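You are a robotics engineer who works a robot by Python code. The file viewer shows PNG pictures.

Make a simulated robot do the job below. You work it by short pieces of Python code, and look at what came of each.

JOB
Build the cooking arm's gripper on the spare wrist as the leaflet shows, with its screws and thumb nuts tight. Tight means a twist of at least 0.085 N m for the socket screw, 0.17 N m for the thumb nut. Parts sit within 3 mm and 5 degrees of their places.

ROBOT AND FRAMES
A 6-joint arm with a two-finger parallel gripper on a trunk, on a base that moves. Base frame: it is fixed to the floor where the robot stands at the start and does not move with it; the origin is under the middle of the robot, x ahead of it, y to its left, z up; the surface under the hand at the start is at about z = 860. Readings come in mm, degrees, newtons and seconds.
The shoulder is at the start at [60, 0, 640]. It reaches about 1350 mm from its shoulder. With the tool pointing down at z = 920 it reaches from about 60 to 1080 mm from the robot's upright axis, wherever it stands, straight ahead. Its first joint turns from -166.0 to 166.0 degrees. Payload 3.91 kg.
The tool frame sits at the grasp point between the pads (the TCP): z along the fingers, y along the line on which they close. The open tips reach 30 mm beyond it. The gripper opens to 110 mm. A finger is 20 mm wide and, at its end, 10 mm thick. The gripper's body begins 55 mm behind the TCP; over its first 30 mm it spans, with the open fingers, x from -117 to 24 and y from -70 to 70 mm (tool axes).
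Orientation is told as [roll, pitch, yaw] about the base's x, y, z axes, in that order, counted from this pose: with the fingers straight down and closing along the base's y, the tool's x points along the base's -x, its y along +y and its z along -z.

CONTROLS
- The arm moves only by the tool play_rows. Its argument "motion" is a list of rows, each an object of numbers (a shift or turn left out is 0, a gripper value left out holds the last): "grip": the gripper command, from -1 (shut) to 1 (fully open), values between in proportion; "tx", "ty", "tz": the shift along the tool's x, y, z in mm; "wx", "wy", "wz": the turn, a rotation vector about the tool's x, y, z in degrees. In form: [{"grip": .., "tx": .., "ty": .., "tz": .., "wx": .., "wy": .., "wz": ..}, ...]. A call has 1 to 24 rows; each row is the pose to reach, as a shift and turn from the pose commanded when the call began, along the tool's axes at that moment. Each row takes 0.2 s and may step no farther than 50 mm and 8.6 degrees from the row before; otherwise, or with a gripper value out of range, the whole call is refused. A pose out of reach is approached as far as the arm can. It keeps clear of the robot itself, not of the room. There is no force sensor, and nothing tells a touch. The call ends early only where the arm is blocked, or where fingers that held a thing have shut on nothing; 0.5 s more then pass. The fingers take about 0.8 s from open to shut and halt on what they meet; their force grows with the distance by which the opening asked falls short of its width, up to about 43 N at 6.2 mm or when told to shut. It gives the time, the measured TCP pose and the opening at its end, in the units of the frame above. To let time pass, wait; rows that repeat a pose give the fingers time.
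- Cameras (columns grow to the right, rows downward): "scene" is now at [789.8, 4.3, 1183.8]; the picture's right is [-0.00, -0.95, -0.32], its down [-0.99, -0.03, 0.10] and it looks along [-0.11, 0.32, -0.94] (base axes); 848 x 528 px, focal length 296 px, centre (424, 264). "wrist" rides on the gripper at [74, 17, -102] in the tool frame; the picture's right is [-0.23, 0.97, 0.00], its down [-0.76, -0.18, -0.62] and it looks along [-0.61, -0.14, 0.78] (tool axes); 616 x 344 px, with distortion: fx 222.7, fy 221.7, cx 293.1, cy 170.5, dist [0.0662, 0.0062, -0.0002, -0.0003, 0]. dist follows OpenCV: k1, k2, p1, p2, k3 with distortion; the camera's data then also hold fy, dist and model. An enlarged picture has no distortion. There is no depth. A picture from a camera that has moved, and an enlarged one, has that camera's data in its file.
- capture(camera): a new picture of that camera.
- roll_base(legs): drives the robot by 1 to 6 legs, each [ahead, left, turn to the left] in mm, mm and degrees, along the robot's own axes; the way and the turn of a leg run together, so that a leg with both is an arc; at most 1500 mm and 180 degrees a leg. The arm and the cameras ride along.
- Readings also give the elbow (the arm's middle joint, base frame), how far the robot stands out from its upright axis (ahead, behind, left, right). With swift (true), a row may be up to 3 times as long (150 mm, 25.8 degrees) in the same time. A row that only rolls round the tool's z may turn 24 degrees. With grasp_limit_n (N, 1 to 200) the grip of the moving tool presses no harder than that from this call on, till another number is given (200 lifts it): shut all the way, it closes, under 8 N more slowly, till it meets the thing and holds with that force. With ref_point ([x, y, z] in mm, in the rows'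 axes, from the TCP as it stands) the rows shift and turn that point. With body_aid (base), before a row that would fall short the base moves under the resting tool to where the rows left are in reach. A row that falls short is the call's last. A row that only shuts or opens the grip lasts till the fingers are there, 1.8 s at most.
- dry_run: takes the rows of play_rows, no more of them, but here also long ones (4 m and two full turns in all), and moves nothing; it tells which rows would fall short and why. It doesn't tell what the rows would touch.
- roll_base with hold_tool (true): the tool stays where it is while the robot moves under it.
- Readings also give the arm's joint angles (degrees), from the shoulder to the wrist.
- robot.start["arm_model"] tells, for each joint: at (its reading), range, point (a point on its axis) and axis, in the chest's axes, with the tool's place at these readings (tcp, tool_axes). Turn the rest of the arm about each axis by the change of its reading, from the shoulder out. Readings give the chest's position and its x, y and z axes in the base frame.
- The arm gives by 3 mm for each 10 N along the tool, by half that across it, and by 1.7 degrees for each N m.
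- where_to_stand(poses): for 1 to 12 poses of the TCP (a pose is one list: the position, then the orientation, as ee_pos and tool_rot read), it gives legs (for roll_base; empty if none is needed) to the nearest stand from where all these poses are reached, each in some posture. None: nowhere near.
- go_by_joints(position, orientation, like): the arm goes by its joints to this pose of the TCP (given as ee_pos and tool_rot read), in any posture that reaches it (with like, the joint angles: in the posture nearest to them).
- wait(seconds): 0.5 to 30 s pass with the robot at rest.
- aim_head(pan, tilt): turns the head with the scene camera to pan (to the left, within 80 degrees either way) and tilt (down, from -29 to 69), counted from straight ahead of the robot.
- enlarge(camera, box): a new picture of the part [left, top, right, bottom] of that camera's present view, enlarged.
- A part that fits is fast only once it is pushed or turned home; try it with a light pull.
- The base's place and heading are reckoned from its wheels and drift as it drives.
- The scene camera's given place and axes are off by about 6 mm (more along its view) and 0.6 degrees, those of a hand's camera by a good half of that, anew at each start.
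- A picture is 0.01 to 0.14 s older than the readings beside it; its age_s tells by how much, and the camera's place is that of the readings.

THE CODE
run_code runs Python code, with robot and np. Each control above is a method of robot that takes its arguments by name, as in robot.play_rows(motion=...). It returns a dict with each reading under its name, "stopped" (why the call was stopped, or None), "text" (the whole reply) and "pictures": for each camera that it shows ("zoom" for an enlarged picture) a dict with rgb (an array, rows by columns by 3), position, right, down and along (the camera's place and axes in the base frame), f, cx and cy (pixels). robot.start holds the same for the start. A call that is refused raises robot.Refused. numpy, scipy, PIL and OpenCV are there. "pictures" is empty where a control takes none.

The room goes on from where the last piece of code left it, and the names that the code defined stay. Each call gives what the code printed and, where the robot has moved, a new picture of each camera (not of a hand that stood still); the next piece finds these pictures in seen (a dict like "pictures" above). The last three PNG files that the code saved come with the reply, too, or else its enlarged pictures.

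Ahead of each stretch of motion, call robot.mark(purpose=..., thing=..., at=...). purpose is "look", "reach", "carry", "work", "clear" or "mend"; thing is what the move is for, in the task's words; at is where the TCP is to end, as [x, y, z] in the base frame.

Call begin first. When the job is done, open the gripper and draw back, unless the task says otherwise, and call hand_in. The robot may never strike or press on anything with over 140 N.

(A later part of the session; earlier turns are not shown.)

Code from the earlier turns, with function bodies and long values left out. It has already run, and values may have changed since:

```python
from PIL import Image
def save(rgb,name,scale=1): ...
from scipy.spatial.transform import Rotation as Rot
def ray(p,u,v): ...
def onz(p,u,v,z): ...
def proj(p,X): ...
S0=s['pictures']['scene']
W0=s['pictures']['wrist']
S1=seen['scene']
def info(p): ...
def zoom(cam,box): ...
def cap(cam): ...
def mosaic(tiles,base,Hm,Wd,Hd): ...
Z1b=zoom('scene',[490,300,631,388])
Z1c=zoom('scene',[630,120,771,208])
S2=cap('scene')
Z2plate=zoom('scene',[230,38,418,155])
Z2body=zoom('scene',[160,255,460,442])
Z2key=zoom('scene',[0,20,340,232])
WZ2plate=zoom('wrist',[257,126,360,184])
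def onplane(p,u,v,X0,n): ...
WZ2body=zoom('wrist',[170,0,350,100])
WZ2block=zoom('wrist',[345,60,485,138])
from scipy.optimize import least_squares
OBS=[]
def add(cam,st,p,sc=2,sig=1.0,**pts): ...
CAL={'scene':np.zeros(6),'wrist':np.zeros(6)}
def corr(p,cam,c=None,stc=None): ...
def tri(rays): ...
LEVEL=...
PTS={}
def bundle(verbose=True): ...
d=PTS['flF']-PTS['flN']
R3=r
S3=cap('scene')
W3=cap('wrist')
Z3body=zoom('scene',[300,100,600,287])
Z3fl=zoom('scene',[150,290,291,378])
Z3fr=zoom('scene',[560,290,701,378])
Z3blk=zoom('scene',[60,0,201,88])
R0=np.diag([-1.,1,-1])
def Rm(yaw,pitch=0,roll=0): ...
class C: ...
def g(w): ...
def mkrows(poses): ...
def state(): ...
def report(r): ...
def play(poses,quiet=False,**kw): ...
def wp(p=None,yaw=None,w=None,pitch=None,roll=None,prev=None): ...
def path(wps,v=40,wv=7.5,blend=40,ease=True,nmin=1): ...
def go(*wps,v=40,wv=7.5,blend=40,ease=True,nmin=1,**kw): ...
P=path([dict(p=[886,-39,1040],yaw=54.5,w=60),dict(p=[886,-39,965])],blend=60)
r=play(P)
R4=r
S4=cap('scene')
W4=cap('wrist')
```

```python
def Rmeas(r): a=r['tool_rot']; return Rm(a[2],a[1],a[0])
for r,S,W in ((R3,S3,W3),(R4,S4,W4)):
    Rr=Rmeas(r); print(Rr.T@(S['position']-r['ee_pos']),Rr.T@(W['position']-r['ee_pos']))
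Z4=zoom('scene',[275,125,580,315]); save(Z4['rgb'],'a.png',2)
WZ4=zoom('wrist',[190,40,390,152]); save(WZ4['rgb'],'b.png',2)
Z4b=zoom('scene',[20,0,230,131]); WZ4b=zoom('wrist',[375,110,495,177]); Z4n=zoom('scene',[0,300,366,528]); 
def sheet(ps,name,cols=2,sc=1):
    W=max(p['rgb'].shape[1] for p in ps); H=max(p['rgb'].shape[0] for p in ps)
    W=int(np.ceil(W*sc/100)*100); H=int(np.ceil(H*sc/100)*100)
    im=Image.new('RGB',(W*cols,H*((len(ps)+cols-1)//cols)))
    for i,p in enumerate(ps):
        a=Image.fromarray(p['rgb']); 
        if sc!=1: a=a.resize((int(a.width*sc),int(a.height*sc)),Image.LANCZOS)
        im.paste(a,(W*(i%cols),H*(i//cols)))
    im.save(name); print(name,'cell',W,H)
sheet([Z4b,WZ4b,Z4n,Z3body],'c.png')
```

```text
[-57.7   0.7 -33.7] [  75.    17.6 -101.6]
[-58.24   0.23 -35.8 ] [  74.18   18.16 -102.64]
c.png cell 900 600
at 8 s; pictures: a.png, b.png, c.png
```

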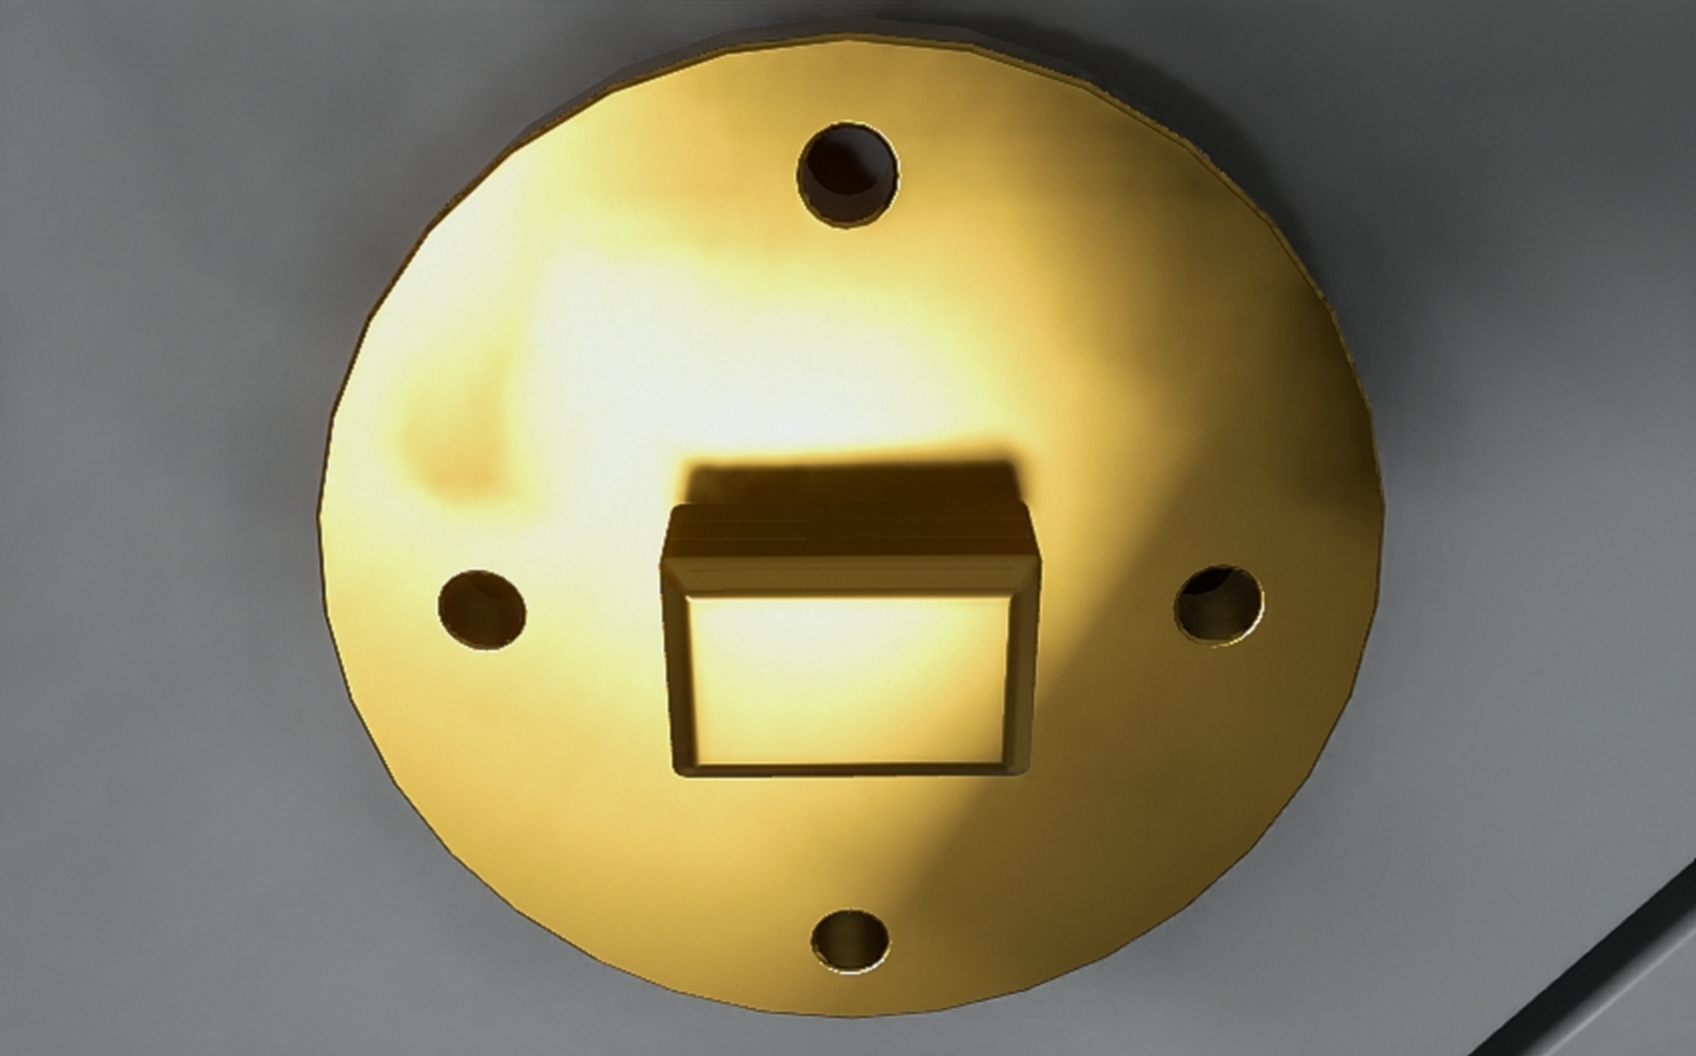

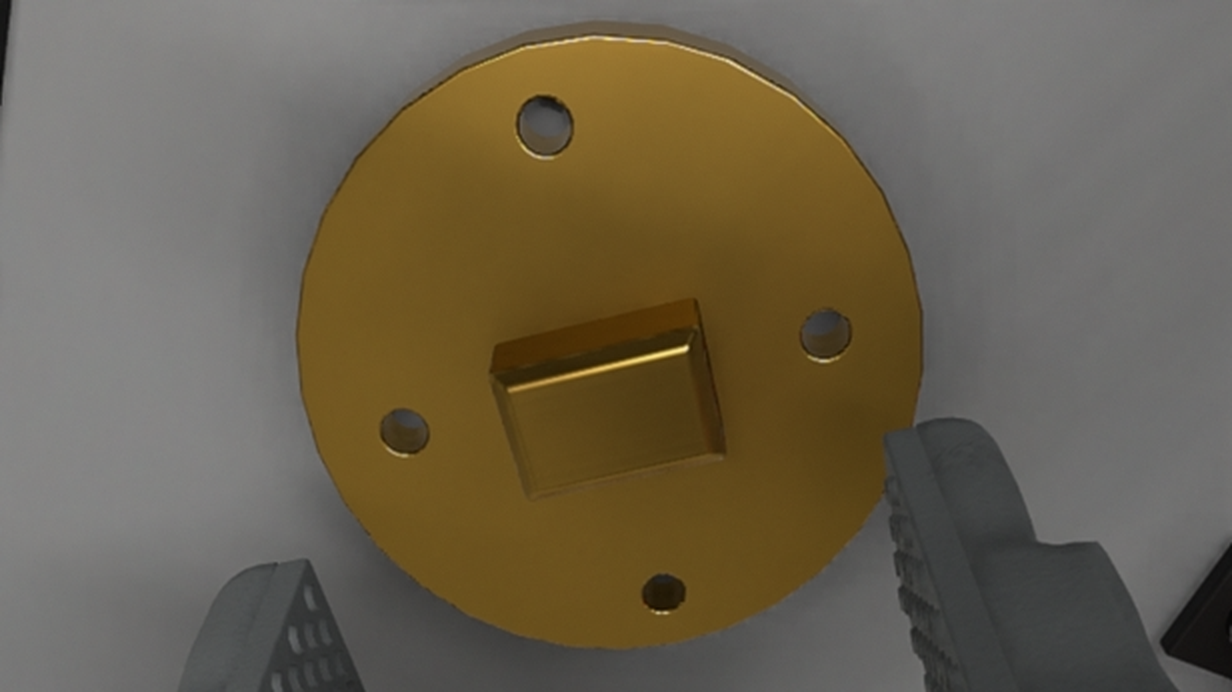

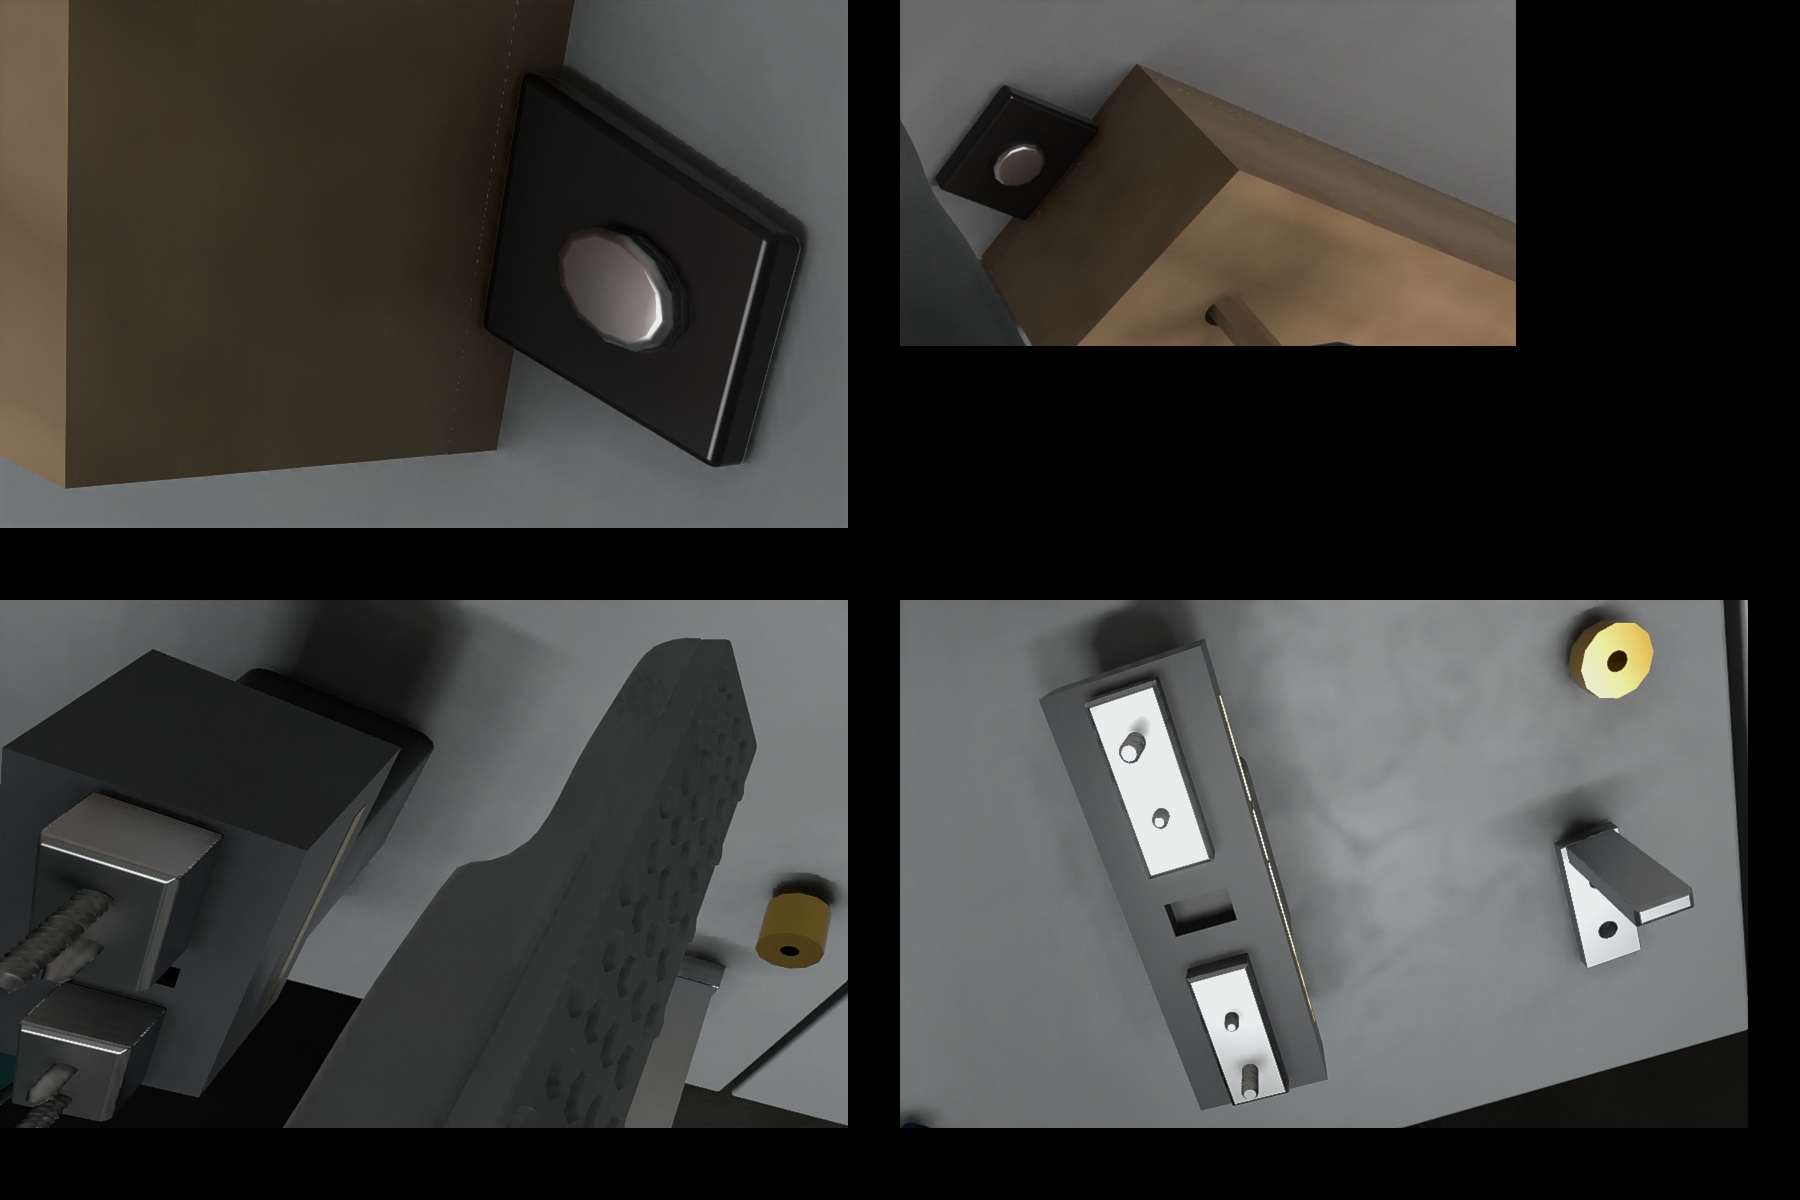

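```python
def camR(p):
    R=np.stack([p['right'],p['down'],p['along']],1); u_,_,vt=np.linalg.svd(R); return u_@vt
def camxy(p,u,v):
    q=dict(p); q.update(position=np.zeros(3),right=[1,0,0],down=[0,1,0],along=[0,0,1]); d=ray(q,u,v)[1]; return d[:2]/d[2]
STN={}   # station -> readings
def station(k,r,S,W): STN[k]=dict(ee=np.array(r['ee_pos']),R=Rmeas(r),S=info(S),W=info(W),cmd=state())
station(3,R3,S3,W3); station(4,R4,S4,W4)
NOM={}
def nominal():
    for c,key in (('s','S'),('w','W')):
        NOM[c]=(np.mean([v['R'].T@(v[key]['position']-v['ee']) for v in STN.values()],0), Rot.from_matrix([v['R'].T@camR(v[key]) for v in STN.values()]).mean().as_matrix())
def toolpose(v):
    R=Rot.from_matrix([v['R'],camR(v['S'])@NOM['s'][1].T,camR(v['W'])@NOM['w'][1].T]).mean().as_matrix()
    p=np.mean([v['ee'],v['S']['position']-R@NOM['s'][0],v['W']['position']-R@NOM['w'][0]],0)
    return p,R
nominal()
p3,Rr3=toolpose(STN[3])
for h,S in (('s0',S0),('s1',S1),('s2',S2)): NOM[h]=(Rr3.T@(S['position']-p3),Rr3.T@camR(S))
OB=[]
for cam,st,p,n,u,v,sig in OBS: OB.append(('w' if cam=='wrist' else 's%d'%st,3,n,camxy(p,u,v),np.hypot(sig/p['f'],0.0003)))
def ob(c,st,p,sc=2,sig=1.0,off=(0,0),**pts):
    for n,(u,v) in pts.items(): OB.append((c,st,n,camxy(p,(u-off[0])/sc,(v-off[1])/sc),np.hypot(sig/p['f'],0.0003)))
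ob('s',4,Z4,sig=.6,hA=(848.5,174),hB=(1219,605),hC=(850.5,942),hD=(482,610))
ob('w',4,WZ4,sig=.6,hC=(545,127),hD=(825.5,335),hB=(404.5,432),hA=(663.5,594))
ob('s',4,Z4b,sc=1,ktNR=(66,488),kbNR=(497,450)); ob('s',4,Z4b,sc=1,sig=2,bolt=(612,287))
ob('w',4,WZ4b,sc=1,off=(900,0),kbNR=(1137,64),ktNR=(1239,170),bolt=(1019.5,165))
ob('s',4,Z4n,sc=1,off=(0,600),bFL=(3,747),bFR=(306,851),bNR=(199,1097),nut1=(789.5,951))
ob('s',3,Z3body,sc=1,off=(900,600),bFL=(1039,700),bNR=(1327,1079),bNL=(1201,1110),nut1=(1617,661),studF=(1128,753),pinF=(1159.5,822),sFL=(1164,905),sNL=(1175,937),sNR=(1237,920),f1NL=(1588,967))
ob('s',3,Z3blk,sc=1,ktNL=(347,399),sc1=(254,42))
ob('s',3,S3,sig=.6,flF=(85,529),flN=(215,638),wbolt=(385,471))
EXT={}; POSE={}; X_={}
# fingertip corners (tool-fixed): cam, xy, signs
TIPS=[('s',camxy(Z3fl,465,148),(-1,1)),('s',camxy(Z3fl,586,425),(1,1)),('s',camxy(Z3fr,379,140),(-1,-1)),('s',camxy(Z3fr,257,420),(1,-1))]
def bundle(verbose=True):
    nominal()
    names=sorted({o[2] for o in OB}); names=[n for n in names if len({(o[0],o[1]) for o in OB if o[2]==n})>=2]
    obs=[o for o in OB if o[2] in names]; sts=sorted({o[1] for o in obs}); cams=['s','w','s0','s1','s2']
    TP=[toolpose(STN[k]) for k in sts]; Tp=np.array([t[0] for t in TP]); TR=np.array([t[1] for t in TP])
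    Np=np.array([NOM[c][0] for c in cams]); NR=np.array([NOM[c][1] for c in cams])
    ci=np.array([cams.index(o[0]) for o in obs]); si=np.array([sts.index(o[1]) for o in obs]); ni=np.array([names.index(o[2]) for o in obs])
    xy=np.array([o[3] for o in obs]); w=1/np.array([o[4] for o in obs]); ns=len(sts)
    rv=lambda a: Rot.from_rotvec(np.radians(a)).as_matrix()
    def unpack(x):
        c=x[:30].reshape(5,6); st=x[33:33+6*ns].reshape(ns,6)
        return c,st,Np+np.einsum('nij,nj->ni',NR,c[:,:3]),NR@rv(c[:,3:]),Tp+st[:,:3],rv(st[:,3:])@TR,x[33+6*ns:].reshape(-1,3)
    def res(x):
        c,st,Ep,ER,Sp,SR,X=unpack(x)
        Xt=np.einsum('nji,nj->ni',SR[si],X[ni]-Sp[si]); d=np.einsum('nji,nj->ni',ER[ci],Xt-Ep[ci])
        r=[((d[:,:2]/d[:,2:]-xy)*w[:,None]).ravel(),c[0]/[4,4,7,.5,.5,.5],c[1]/[2.5,2.5,4,.3,.3,.3],((c[2:]-c[0])/[.7,.7,.7,.12,.12,.12]).ravel(),(st/[.4,.4,.4,.05,.05,.05]).ravel()]
        tip=x[30:33]; r.append((tip-[9.8,55.2,29.8])/[1.5,.5,.7])
        for cc,q,sg in TIPS:
            k=cams.index(cc); dd=ER[k].T@(tip*[sg[0],sg[1],1]-Ep[k]); r.append((dd[:2]/dd[2]-q)/0.0025)
        for gp in LEVEL:
            z=np.array([X[names.index(n),2] for n in gp if n in names])
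            if len(z)>1: r.append((z-z.mean())/0.1)
        return np.concatenate(r)
    x0=np.zeros(33+6*ns+3*len(names)); x0[30:33]=[10,55,30]
    c,st,Ep,ER,Sp,SR,X=unpack(x0)
    for j,n in enumerate(names):
        rs=[]
        for i in np.where(ni==j)[0]:
            d=SR[si[i]]@ER[ci[i]]@np.append(xy[i],1); rs.append((Sp[si[i]]+SR[si[i]]@Ep[ci[i]],d/np.linalg.norm(d)))
        x0[33+6*ns+3*j:36+6*ns+3*j]=tri(rs)[0]
    sol=least_squares(res,x0); sol=least_squares(res,sol.x,loss='soft_l1',f_scale=2)
    sd=np.sqrt(np.diag(np.linalg.pinv(sol.jac.T@sol.jac)))
    c,st,Ep,ER,Sp,SR,X=unpack(sol.x)
    for k,cc in enumerate(cams): EXT[cc]=(Ep[k],ER[k])
    for k,ss in enumerate(sts): POSE[ss]=(Sp[k],SR[k])
    for n,x in zip(names,X): PTS[n]=x
    rr=sol.fun[:2*len(obs)].reshape(-1,2)
    print('rms %.2f'%np.sqrt((rr**2).mean()),'tip',sol.x[30:33]); print('s',Ep[0],c[0],sd[:6]); print('w',Ep[1],c[1],sd[6:12])
    for ss,q in zip(sts,st): print(' st',ss,q,'pose-cmd',POSE[ss][0]-STN[ss]['cmd'][:3])
    for o,r_ in zip(obs,rr):
        if np.abs(r_).max()>2.2: print('  out',o[:3],r_)
    for n,x,e in zip(names,X,sd[33+6*ns:].reshape(-1,3)):
        if verbose is True or (verbose and n in verbose): print(n,x,e)
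STN[3]['cmd']=np.array([691.1,-27.55,1147.4,0,0,0,110])
bundle()
def tray(c,p,u,v,sc=2,off=(0,0)):
    d=EXT[c][1]@np.append(camxy(p,(u-off[0])/sc,(v-off[1])/sc),1); return EXT[c][0],d/np.linalg.norm(d)
def stereo(S,a,W,b,sc=2): return tri([tray('s',S,*a,sc=sc),tray('w',W,*b,sc=sc)])
def yawof(d): return np.degrees(np.arctan2(d[1],d[0]))
print(yawof(PTS['hB']-PTS['hD']),np.linalg.norm(PTS['hB']-PTS['hD']),yawof(PTS['hA']-PTS['hC']),np.linalg.norm(PTS['hA']-PTS['hC']))
pc=np.mean([PTS[k] for k in ('hA','hB','hC','hD')],0); print(pc,'in tool',POSE[4][1].T@(pc-POSE[4][0]))
print('boss top',stereo(Z4,(697,764),WZ4,(689,349)),stereo(Z4,(1003,762),WZ4,(508,391)))
```

```text
rms 0.48 tip [ 9.39 55.43 29.31]
s [-64.07  -0.4  -34.44] [ 0.86 -5.43 -2.79 -0.87 -0.29  0.22] [0.24 0.4  0.62 0.08 0.1  0.07]
w [  73.8    19.67 -103.11] [ 1.92  0.89 -0.55 -0.14  0.07 -0.02] [0.33 0.74 0.63 0.09 0.08 0.1 ]
 st 3 [-0.3  -0.09 -0.19 -0.02  0.05  0.01] pose-cmd [-0.44 -0.14 -0.82]
 st 4 [ 0.3   0.09  0.19  0.02 -0.02 -0.01] pose-cmd [-2.36 -1.32 -0.28]
  out ('s0', 3, 'ktNL') [-2.29  0.31]
bFL [719.72  35.01 915.2 ] [0.62 0.43 0.92]
bFR [733.41 -12.91 915.23] [0.64 0.43 0.92]
bNL [573.42  -7.33 915.22] [0.99 0.56 0.93]
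bNR [587.5  -55.38 915.22] [0.97 0.57 0.93]
bolt [847.12  71.24 866.81] [0.52 0.48 1.04]
f1NL [ 610.86 -164.76  866.82] [0.97 0.87 1.46]
flF [611.87 334.35 942.37] [1.24 1.92 1.65]
flN [544.07 310.44 942.37] [1.59 1.85 1.66]
hA [907.33  -9.65 869.48] [0.5  0.46 0.98]
hB [912.48 -57.54 869.49] [0.51 0.52 0.98]
hC [865.52 -68.32 869.52] [0.5  0.52 0.98]
hD [860.39 -20.46 869.47] [0.49 0.45 0.98]
kbNR [819.7   73.87 859.53] [0.54 0.47 1.05]
ktFL [816.45 232.47 899.16] [0.67 0.77 0.97]
ktFR [866.52  90.62 899.17] [0.57 0.54 0.97]
ktNL [769.31 215.74 899.17] [0.67 0.74 0.97]
ktNR [819.47  74.1  899.17] [0.54 0.45 0.95]
nut1 [ 725.48 -147.62  877.45] [0.68 0.67 1.02]
pinF [688.21   0.05 931.67] [0.69 0.45 1.15]
sFL [656.17   1.94 915.21] [0.75 0.47 0.93]
sNL [644.99  -1.29 915.21] [0.77 0.48 0.93]
sNR [650.99 -22.17 915.21] [0.77 0.49 0.93]
sc1 [803.07 196.29 912.51] [0.63 0.76 1.17]
sc2 [816.43 158.45 912.5 ] [0.59 0.66 1.17]
studF [709.37   6.31 940.42] [0.64 0.44 1.15]
wbolt [605.   245.56 866.81] [0.98 0.99 1.05]
-35.44720532673841 63.94114595938375 54.52479128016716 72.04089303062351
[886.43 -38.99 869.49] in tool [-2.79 -1.61 95.22]
boss top (array([ 4.89, 11.21, 81.75]), [0.1339112608141456, 0.13391126081414234]) (array([  4.8 , -14.06,  81.67]), [0.0044906660956268805, 0.004490666095630536])
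at 8 s; pictures: none, as the robot has not moved
```

```python
def rel(t): return C.p+Rm(*C.e)@np.array(t,float)
def grip(w,**kw): return play([wp(w=w)],**kw)
tgt=rel([-2.79,-1.61,63.5])
robot.mark(purpose='reach',thing='adapter plate',at=tgt.tolist())
P=list(path([dict(p=tgt,w=44)],v=25)); P.append(wp(prev=P[-1],w=0))
r=play(P)
S5=cap('scene'); W5=cap('wrist'); station(5,r,S5,W5)
save(S5['rgb'],'a.png',2)
```

```text
t 10.2 cmd [888.93 -37.66 901.5 ] [ 0.   0.  54.5] | meas [886.2, -35.8, 901.5] [0.0, -0.1, 54.3] d [-2.73  1.86  0.  ] grip 29.5 j7 -56.9 stopped None
at 10 s; pictures: scene, wrist, a.png
```

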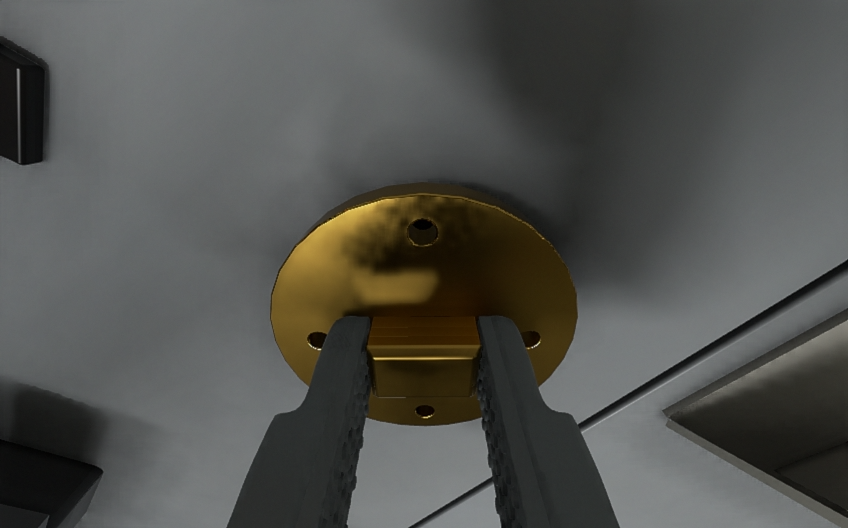

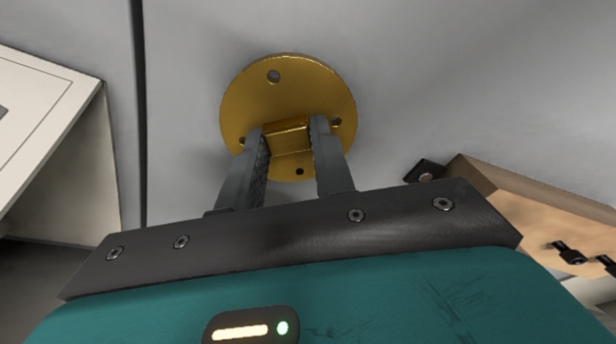

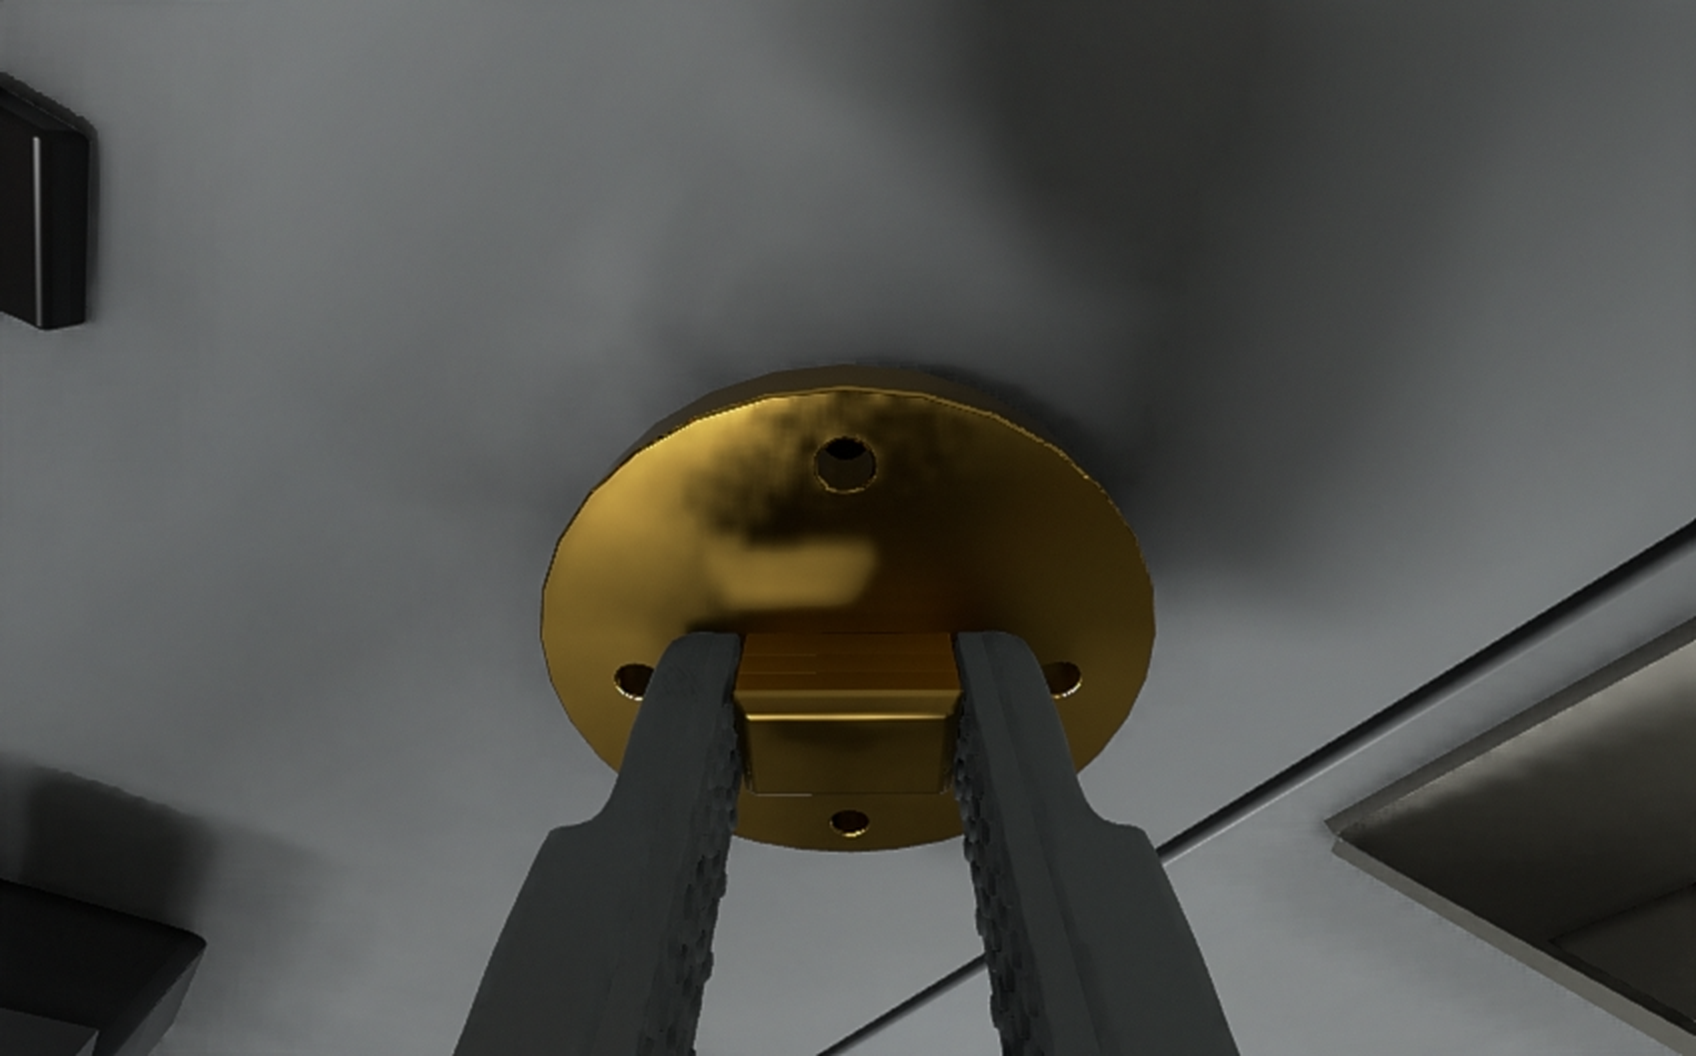

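```python
nominal()
v=STN[5]; p5,R5_=toolpose(v); print(p5, v['S']['position']-R5_@NOM['s'][0], v['W']['position']-R5_@NOM['w'][0]); print(C.last['text'])
Z5=zoom('scene',[224,178,624,427]); WZ5=zoom('wrist',[165,48,410,185]); WZ5b=zoom('wrist',[395,140,615,263])
save(Z5['rgb'],'a.png',2); save(WZ5['rgb'],'b.png',2); save(WZ5b['rgb'],'c.png',2)
```

```text
[886.61 -36.29 901.28] [886.99 -36.33 901.21] [886.63 -36.72 901.12]
t: 10.2
ee_pos: [886.2, -35.8, 901.5]
tool_rot: [0.0, -0.1, 54.3]
grip_width: 29.5
joint angles: [2.6, 23.1, 0.0, 77.6, 0.1, 78.9, -56.9]
elbow: [335.6, -11.3, 1164.7]
joints allow a turn about the tool's z of: [230.0, -110.0]
robot x, y, heading: [0.3, -1.0, 0.1]
stands out: [978.0, 304.0, 305.0, 305.0]
chest position: [62.4, -0.7, 639.8]
chest axes: [[1.0, 0.0, -0.005], [0.0, 1.0, 0.0002], [0.005, -0.0002, 1.0]]
head pan, tilt: [0.0, 30.1]
at 10 s; pictures: a.png, b.png, c.png
```

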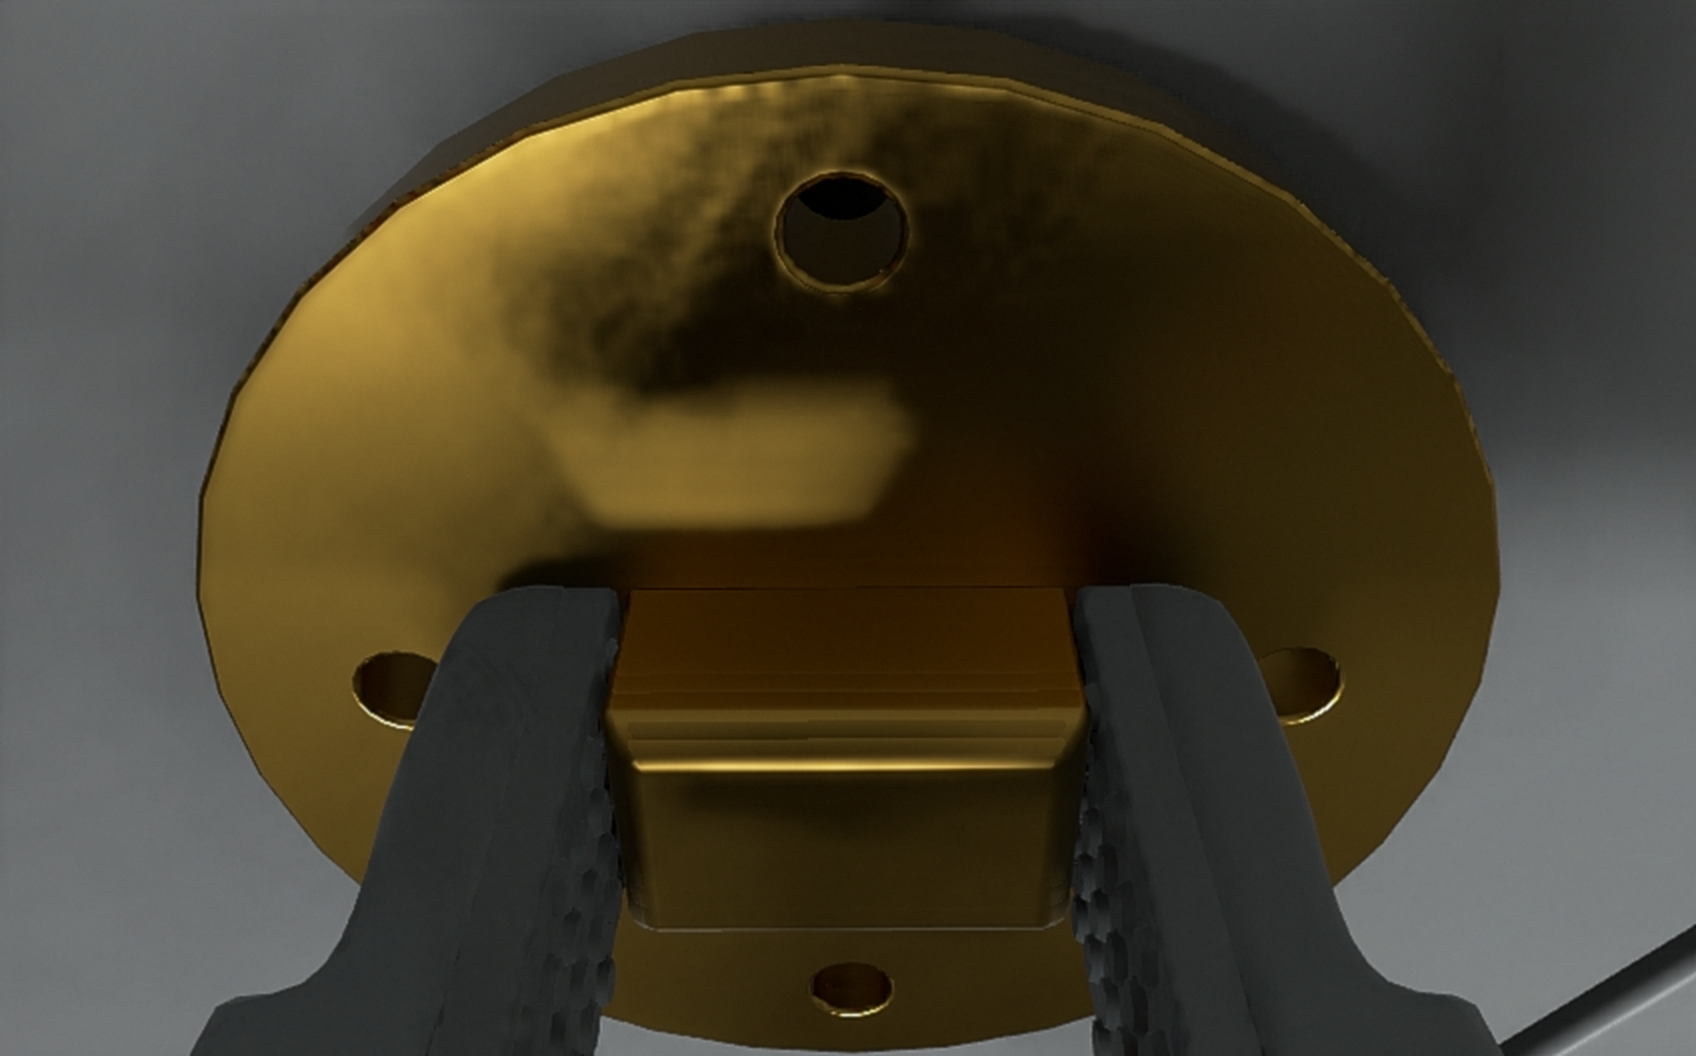

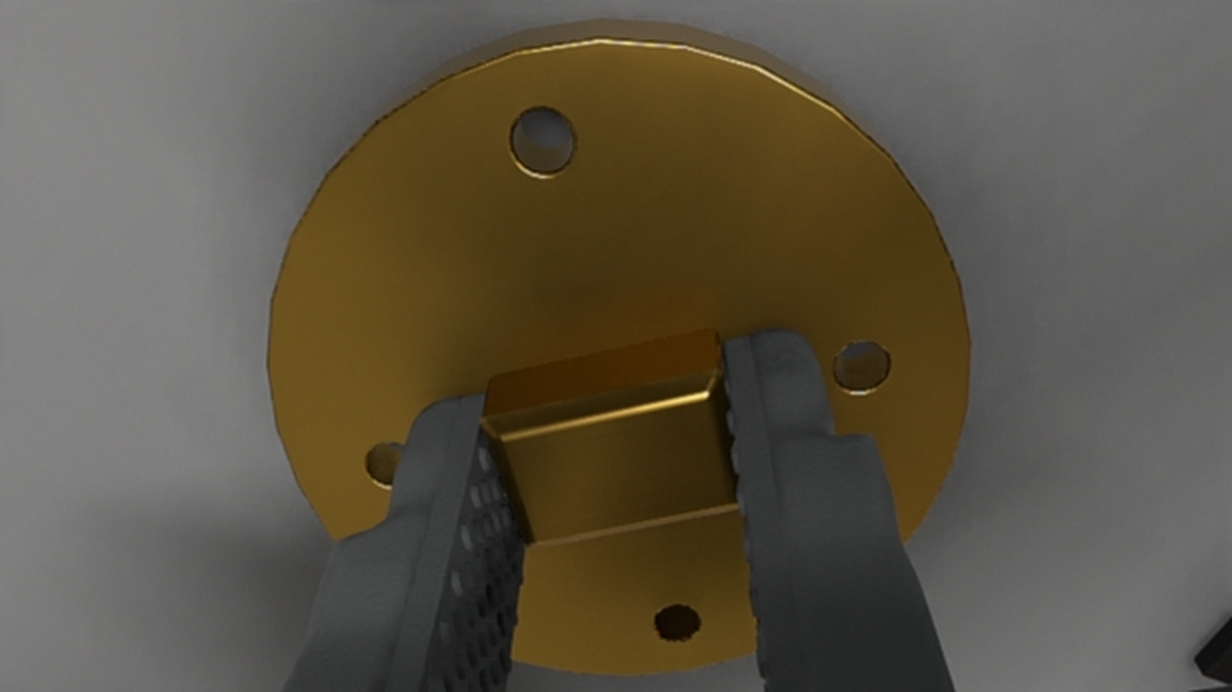

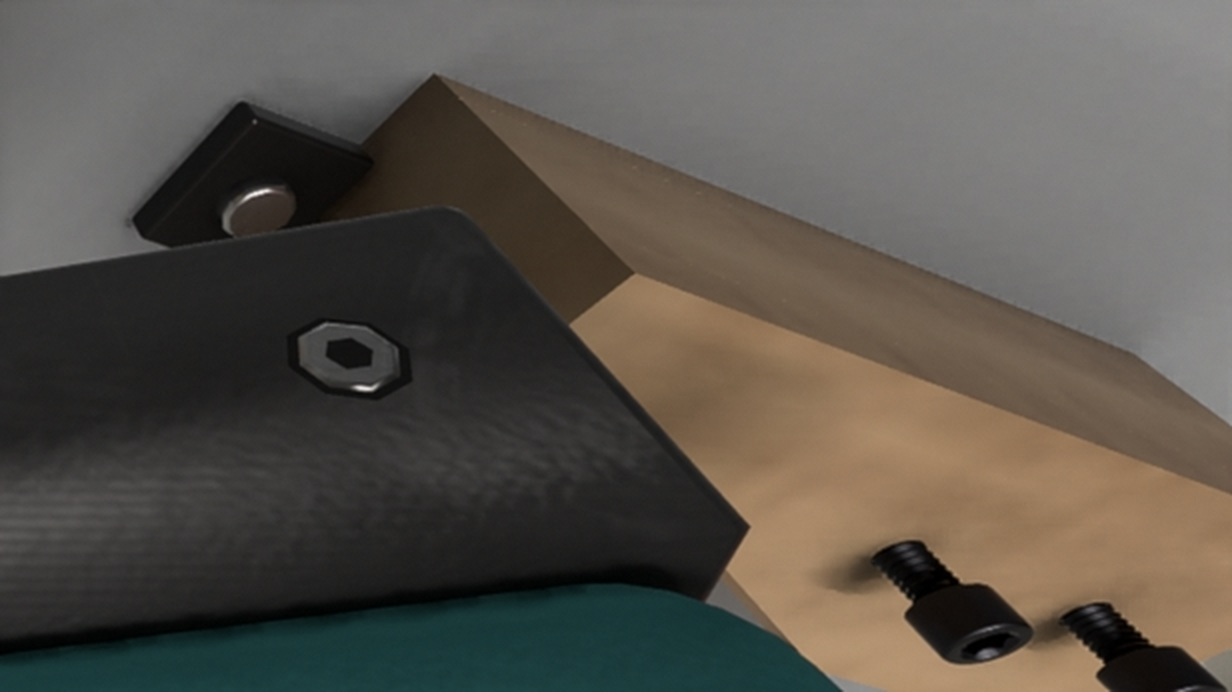

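```python
ob('s',5,Z5,sig=.8,hA5=(842,235),hC5=(851,989),hD5=(403,690),hB5=(1293,685))
ob('w',5,WZ5,sig=.6,hC5=(543.5,142),hD5=(862,367),hA5=(677,623),hB5=(389,465))
ob('w',5,WZ5b,kbNR=(436,73),ktNR=(635,273),bolt=(258,211),sc2=(988,643))
bundle(['hA5','hB5','hC5','hD5','hA','hB','hC','hD','sc1','sc2','flF','flN'])
for k in ('hA5','hB5','hC5','hD5'): print(k,POSE[5][1].T@(PTS[k]-POSE[5][0]))
```

```text
rms 0.49 tip [ 9.39 55.45 29.15]
s [-64.05  -0.4  -34.65] [ 0.42 -5.26 -3.07 -0.87 -0.31  0.21] [0.24 0.41 0.63 0.08 0.1  0.07]
w [  73.36   19.62 -103.14] [ 2.47  1.56 -0.35 -0.07  0.07  0.01] [0.29 0.72 0.61 0.08 0.08 0.1 ]
 st 3 [-0.45 -0.16 -0.3  -0.02  0.06  0.02] pose-cmd [-0.51  0.1  -0.82]
 st 4 [ 0.01  0.09  0.32  0.03 -0.01 -0.01] pose-cmd [-2.85 -1.08 -0.04]
 st 5 [ 0.44  0.07 -0.02 -0.   -0.01 -0.02] pose-cmd [-1.89  1.44 -0.24]
  out ('s0', 3, 'ktNL') [-2.29  0.26]
flF [611.82 334.19 942.95] [1.22 1.89 1.6 ]
flN [544.06 310.35 942.95] [1.57 1.83 1.6 ]
hA [906.83  -9.32 870.27] [0.42 0.44 0.88]
hA5 [906.24  -9.05 870.04] [0.43 0.52 0.82]
hB [911.98 -57.07 870.27] [0.43 0.48 0.87]
hB5 [911.57 -57.08 869.99] [0.44 0.59 0.81]
hC [865.14 -67.83 870.31] [0.44 0.47 0.87]
hC5 [864.47 -67.44 870.26] [0.46 0.59 0.8 ]
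hD [860.02 -20.1  870.26] [0.44 0.43 0.87]
hD5 [859.3  -19.54 870.22] [0.46 0.52 0.81]
sc1 [802.74 195.93 913.57] [0.61 0.62 0.87]
sc2 [815.99 158.17 913.56] [0.55 0.55 0.86]
hA5 [-33.19   0.27  31.31]
hB5 [  2.72 -32.08  31.28]
hC5 [38.61  0.13 30.89]
hD5 [ 2.71 32.28 31.02]
at 10 s; pictures: none, as the robot has not moved
```

```python
robot.mark(purpose='carry',thing='adapter plate',at=[580,323,984])
r=go(dict(p=[886,-38,1000]),dict(p=[755,25,1050],yaw=38),dict(p=[620,205,1050],yaw=19.5),blend=70)
S6=cap('scene'); W6=cap('wrist'); station(6,r,S6,W6)
save(S6['rgb'],'a.png',2); save(W6['rgb'],'b.png',2)
```

```text
t 13.9 cmd [ 620.  205. 1050.] [ 0.   0.  19.5] | meas [616.6, 207.3, 1051.4] [0.1, 0.0, 19.8] d [-3.4  2.3  1.4] grip 29.5 j7 0.6 stopped None
at 14 s; pictures: scene, wrist, a.png, b.png
```

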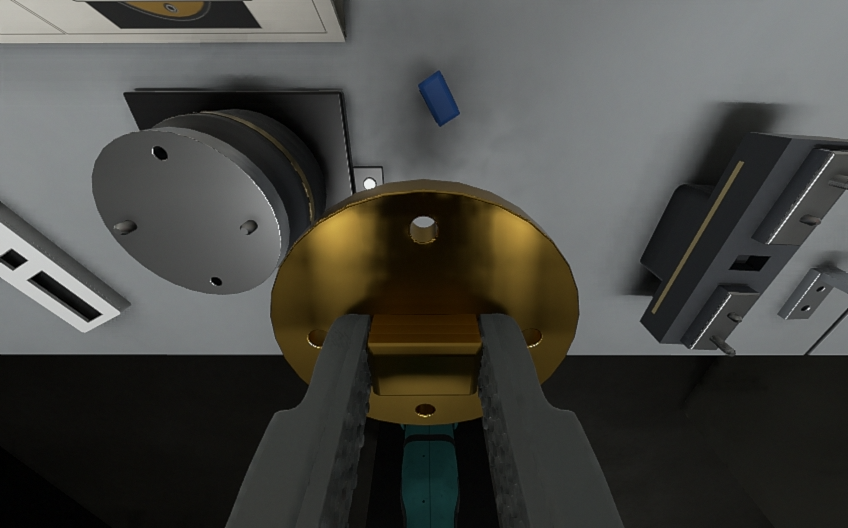

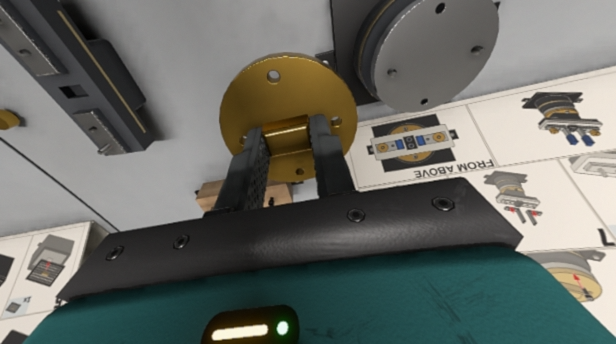

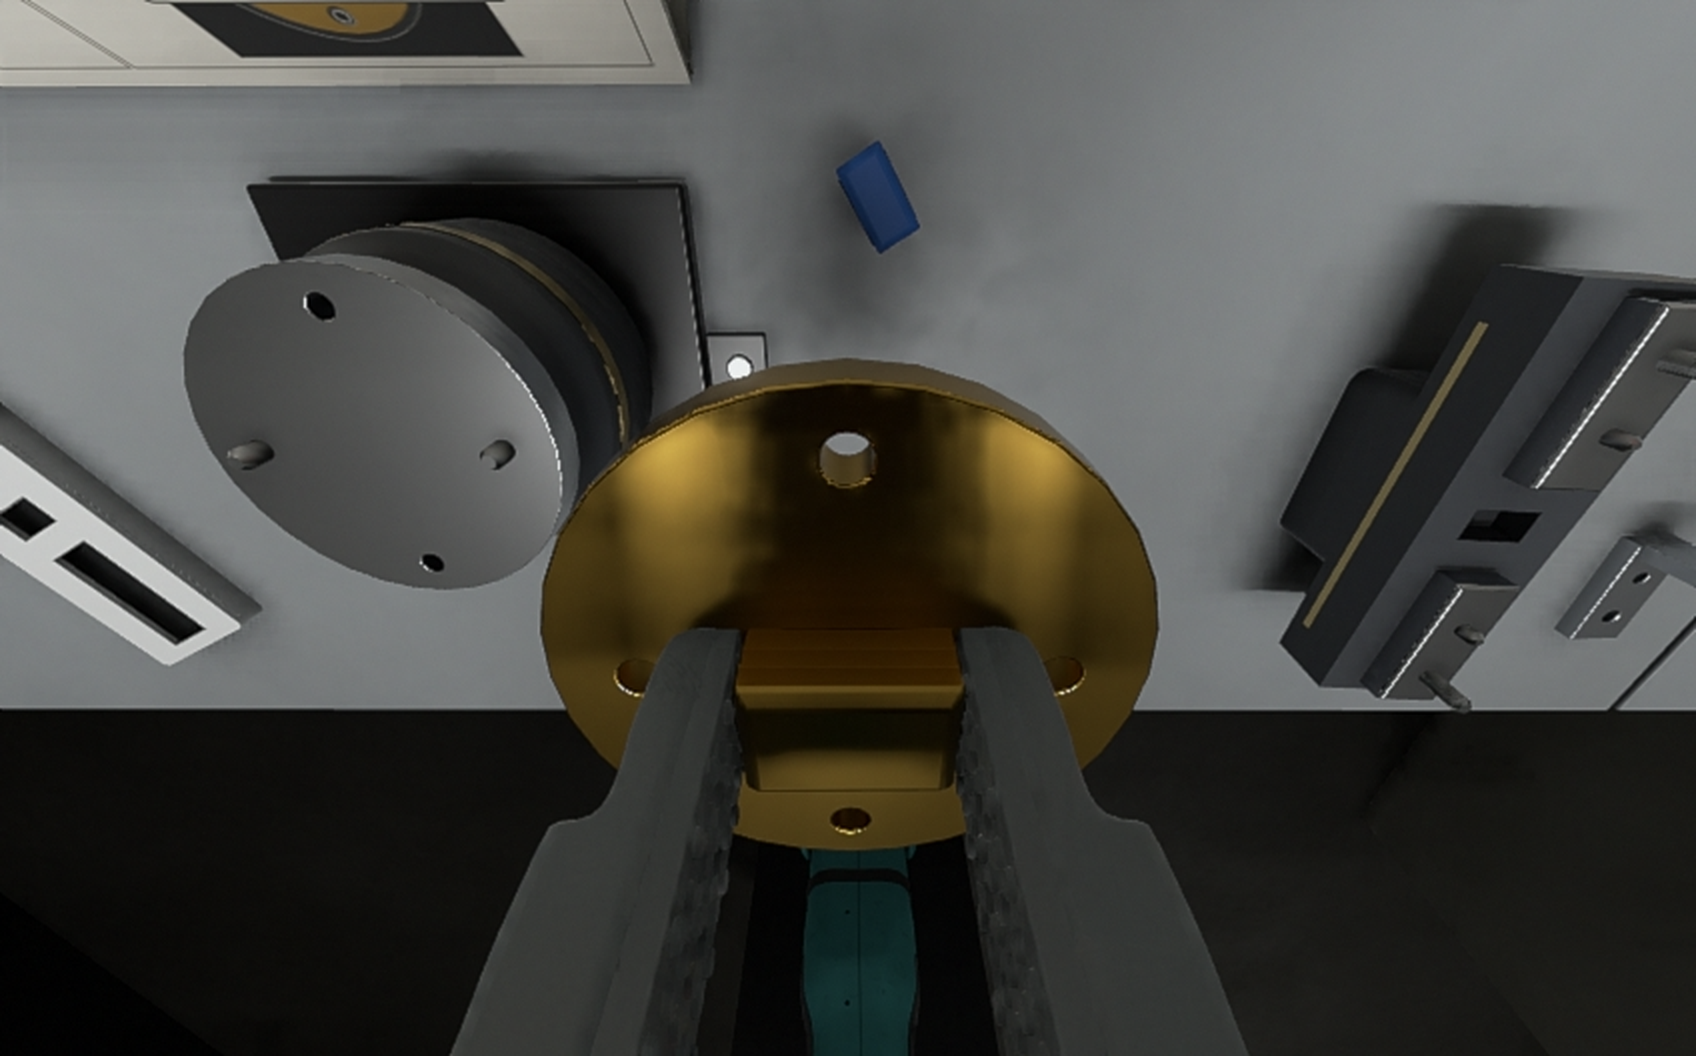

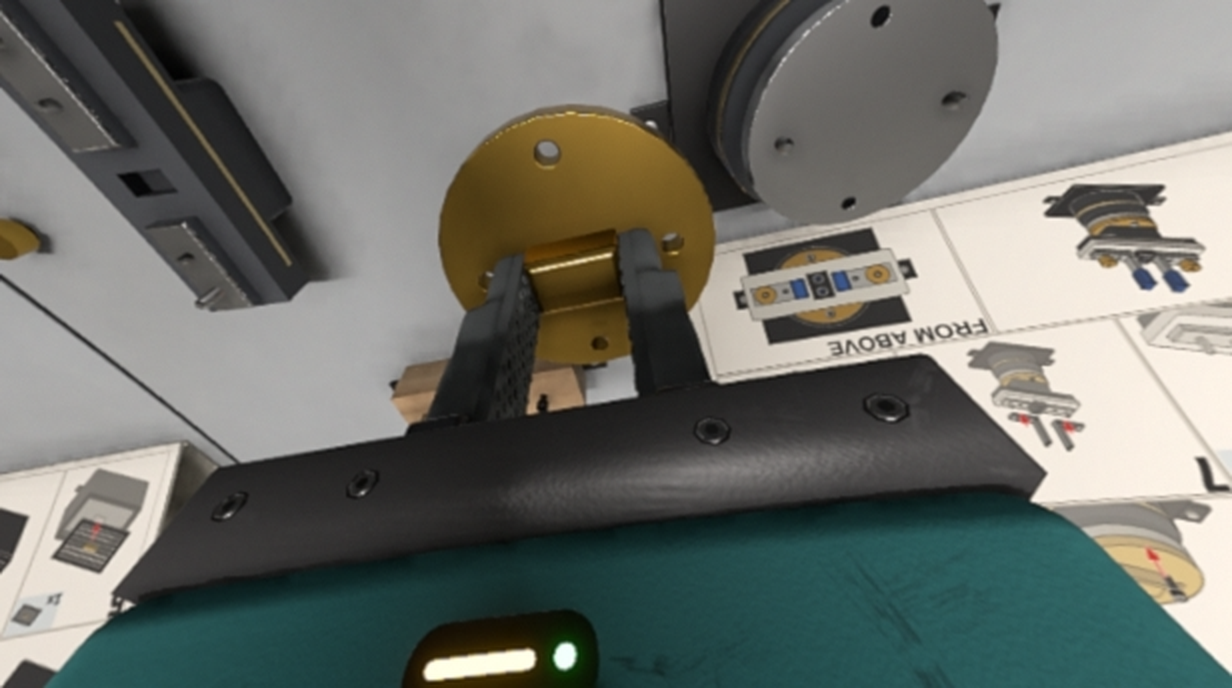

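```python
print(C.last['text'])
for k,v in STN.items():
    Rw=camR(v['W'])@NOM['w'][1].T
    print(k,'head rot vs nominal',np.degrees(Rot.from_matrix(Rw.T@camR(v['S'])@NOM['s'][1].T).as_rotvec()),'tool rot vs cmd',np.degrees(Rot.from_matrix(Rw@Rm(*v['cmd'][3:6]).T).as_rotvec()),np.degrees(Rot.from_matrix(v['R']@Rm(*v['cmd'][3:6]).T).as_rotvec()))
Z6=zoom('scene',[60,80,420,304]); WZ6=zoom('wrist',[310,0,516,115]); Z6p=zoom('scene',[224,178,624,427]); WZ6p=zoom('wrist',[165,48,410,185])
Z6b=zoom('scene',[460,120,848,362]); WZ6b=zoom('wrist',[0,0,290,162]); Z6pad=zoom('scene',[370,55,511,143]); WZ6l=zoom('wrist',[355,105,485,178]); WZ6l2=zoom('wrist',[505,85,615,147])
save(Z6['rgb'],'a.png',2); save(WZ6['rgb'],'b.png',2); sheet([Z6p,WZ6p,Z6b,WZ6b],'c.png')
```

```text
t: 13.9
ee_pos: [616.6, 207.3, 1051.4]
tool_rot: [0.1, 0.0, 19.8]
grip_width: 29.5
joint angles: [-20.3, -0.4, 0.0, 92.6, 0.0, 87.8, 0.6]
elbow: [100.0, 16.8, 1233.4]
joints allow a turn about the tool's z of: [170.0, -170.0]
robot x, y, heading: [0.3, -1.0, 0.1]
stands out: [732.0, 305.0, 305.0, 305.0]
chest position: [61.7, -0.3, 639.9]
chest axes: [[1.0, 0.0001, -0.003], [-0.0001, 1.0, -0.0008], [0.003, 0.0008, 1.0]]
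head pan, tilt: [0.0, 30.1]
3 head rot vs nominal [ 0.07  0.02 -0.04] tool rot vs cmd [ 0.09  0.05 -0.03] [0. 0. 0.]
4 head rot vs nominal [-0.04 -0.06  0.01] tool rot vs cmd [-0.09  0.14 -0.14] [-0.02  0.14 -0.1 ]
5 head rot vs nominal [-0.03  0.05  0.02] tool rot vs cmd [ 0.13 -0.16 -0.14] [ 0.08 -0.06 -0.2 ]
6 head rot vs nominal [-0.02  0.02 -0.07] tool rot vs cmd [0.05 0.06 0.16] [0.09 0.03 0.3 ]
c.png cell 900 600
at 14 s; pictures: a.png, b.png, c.png
```

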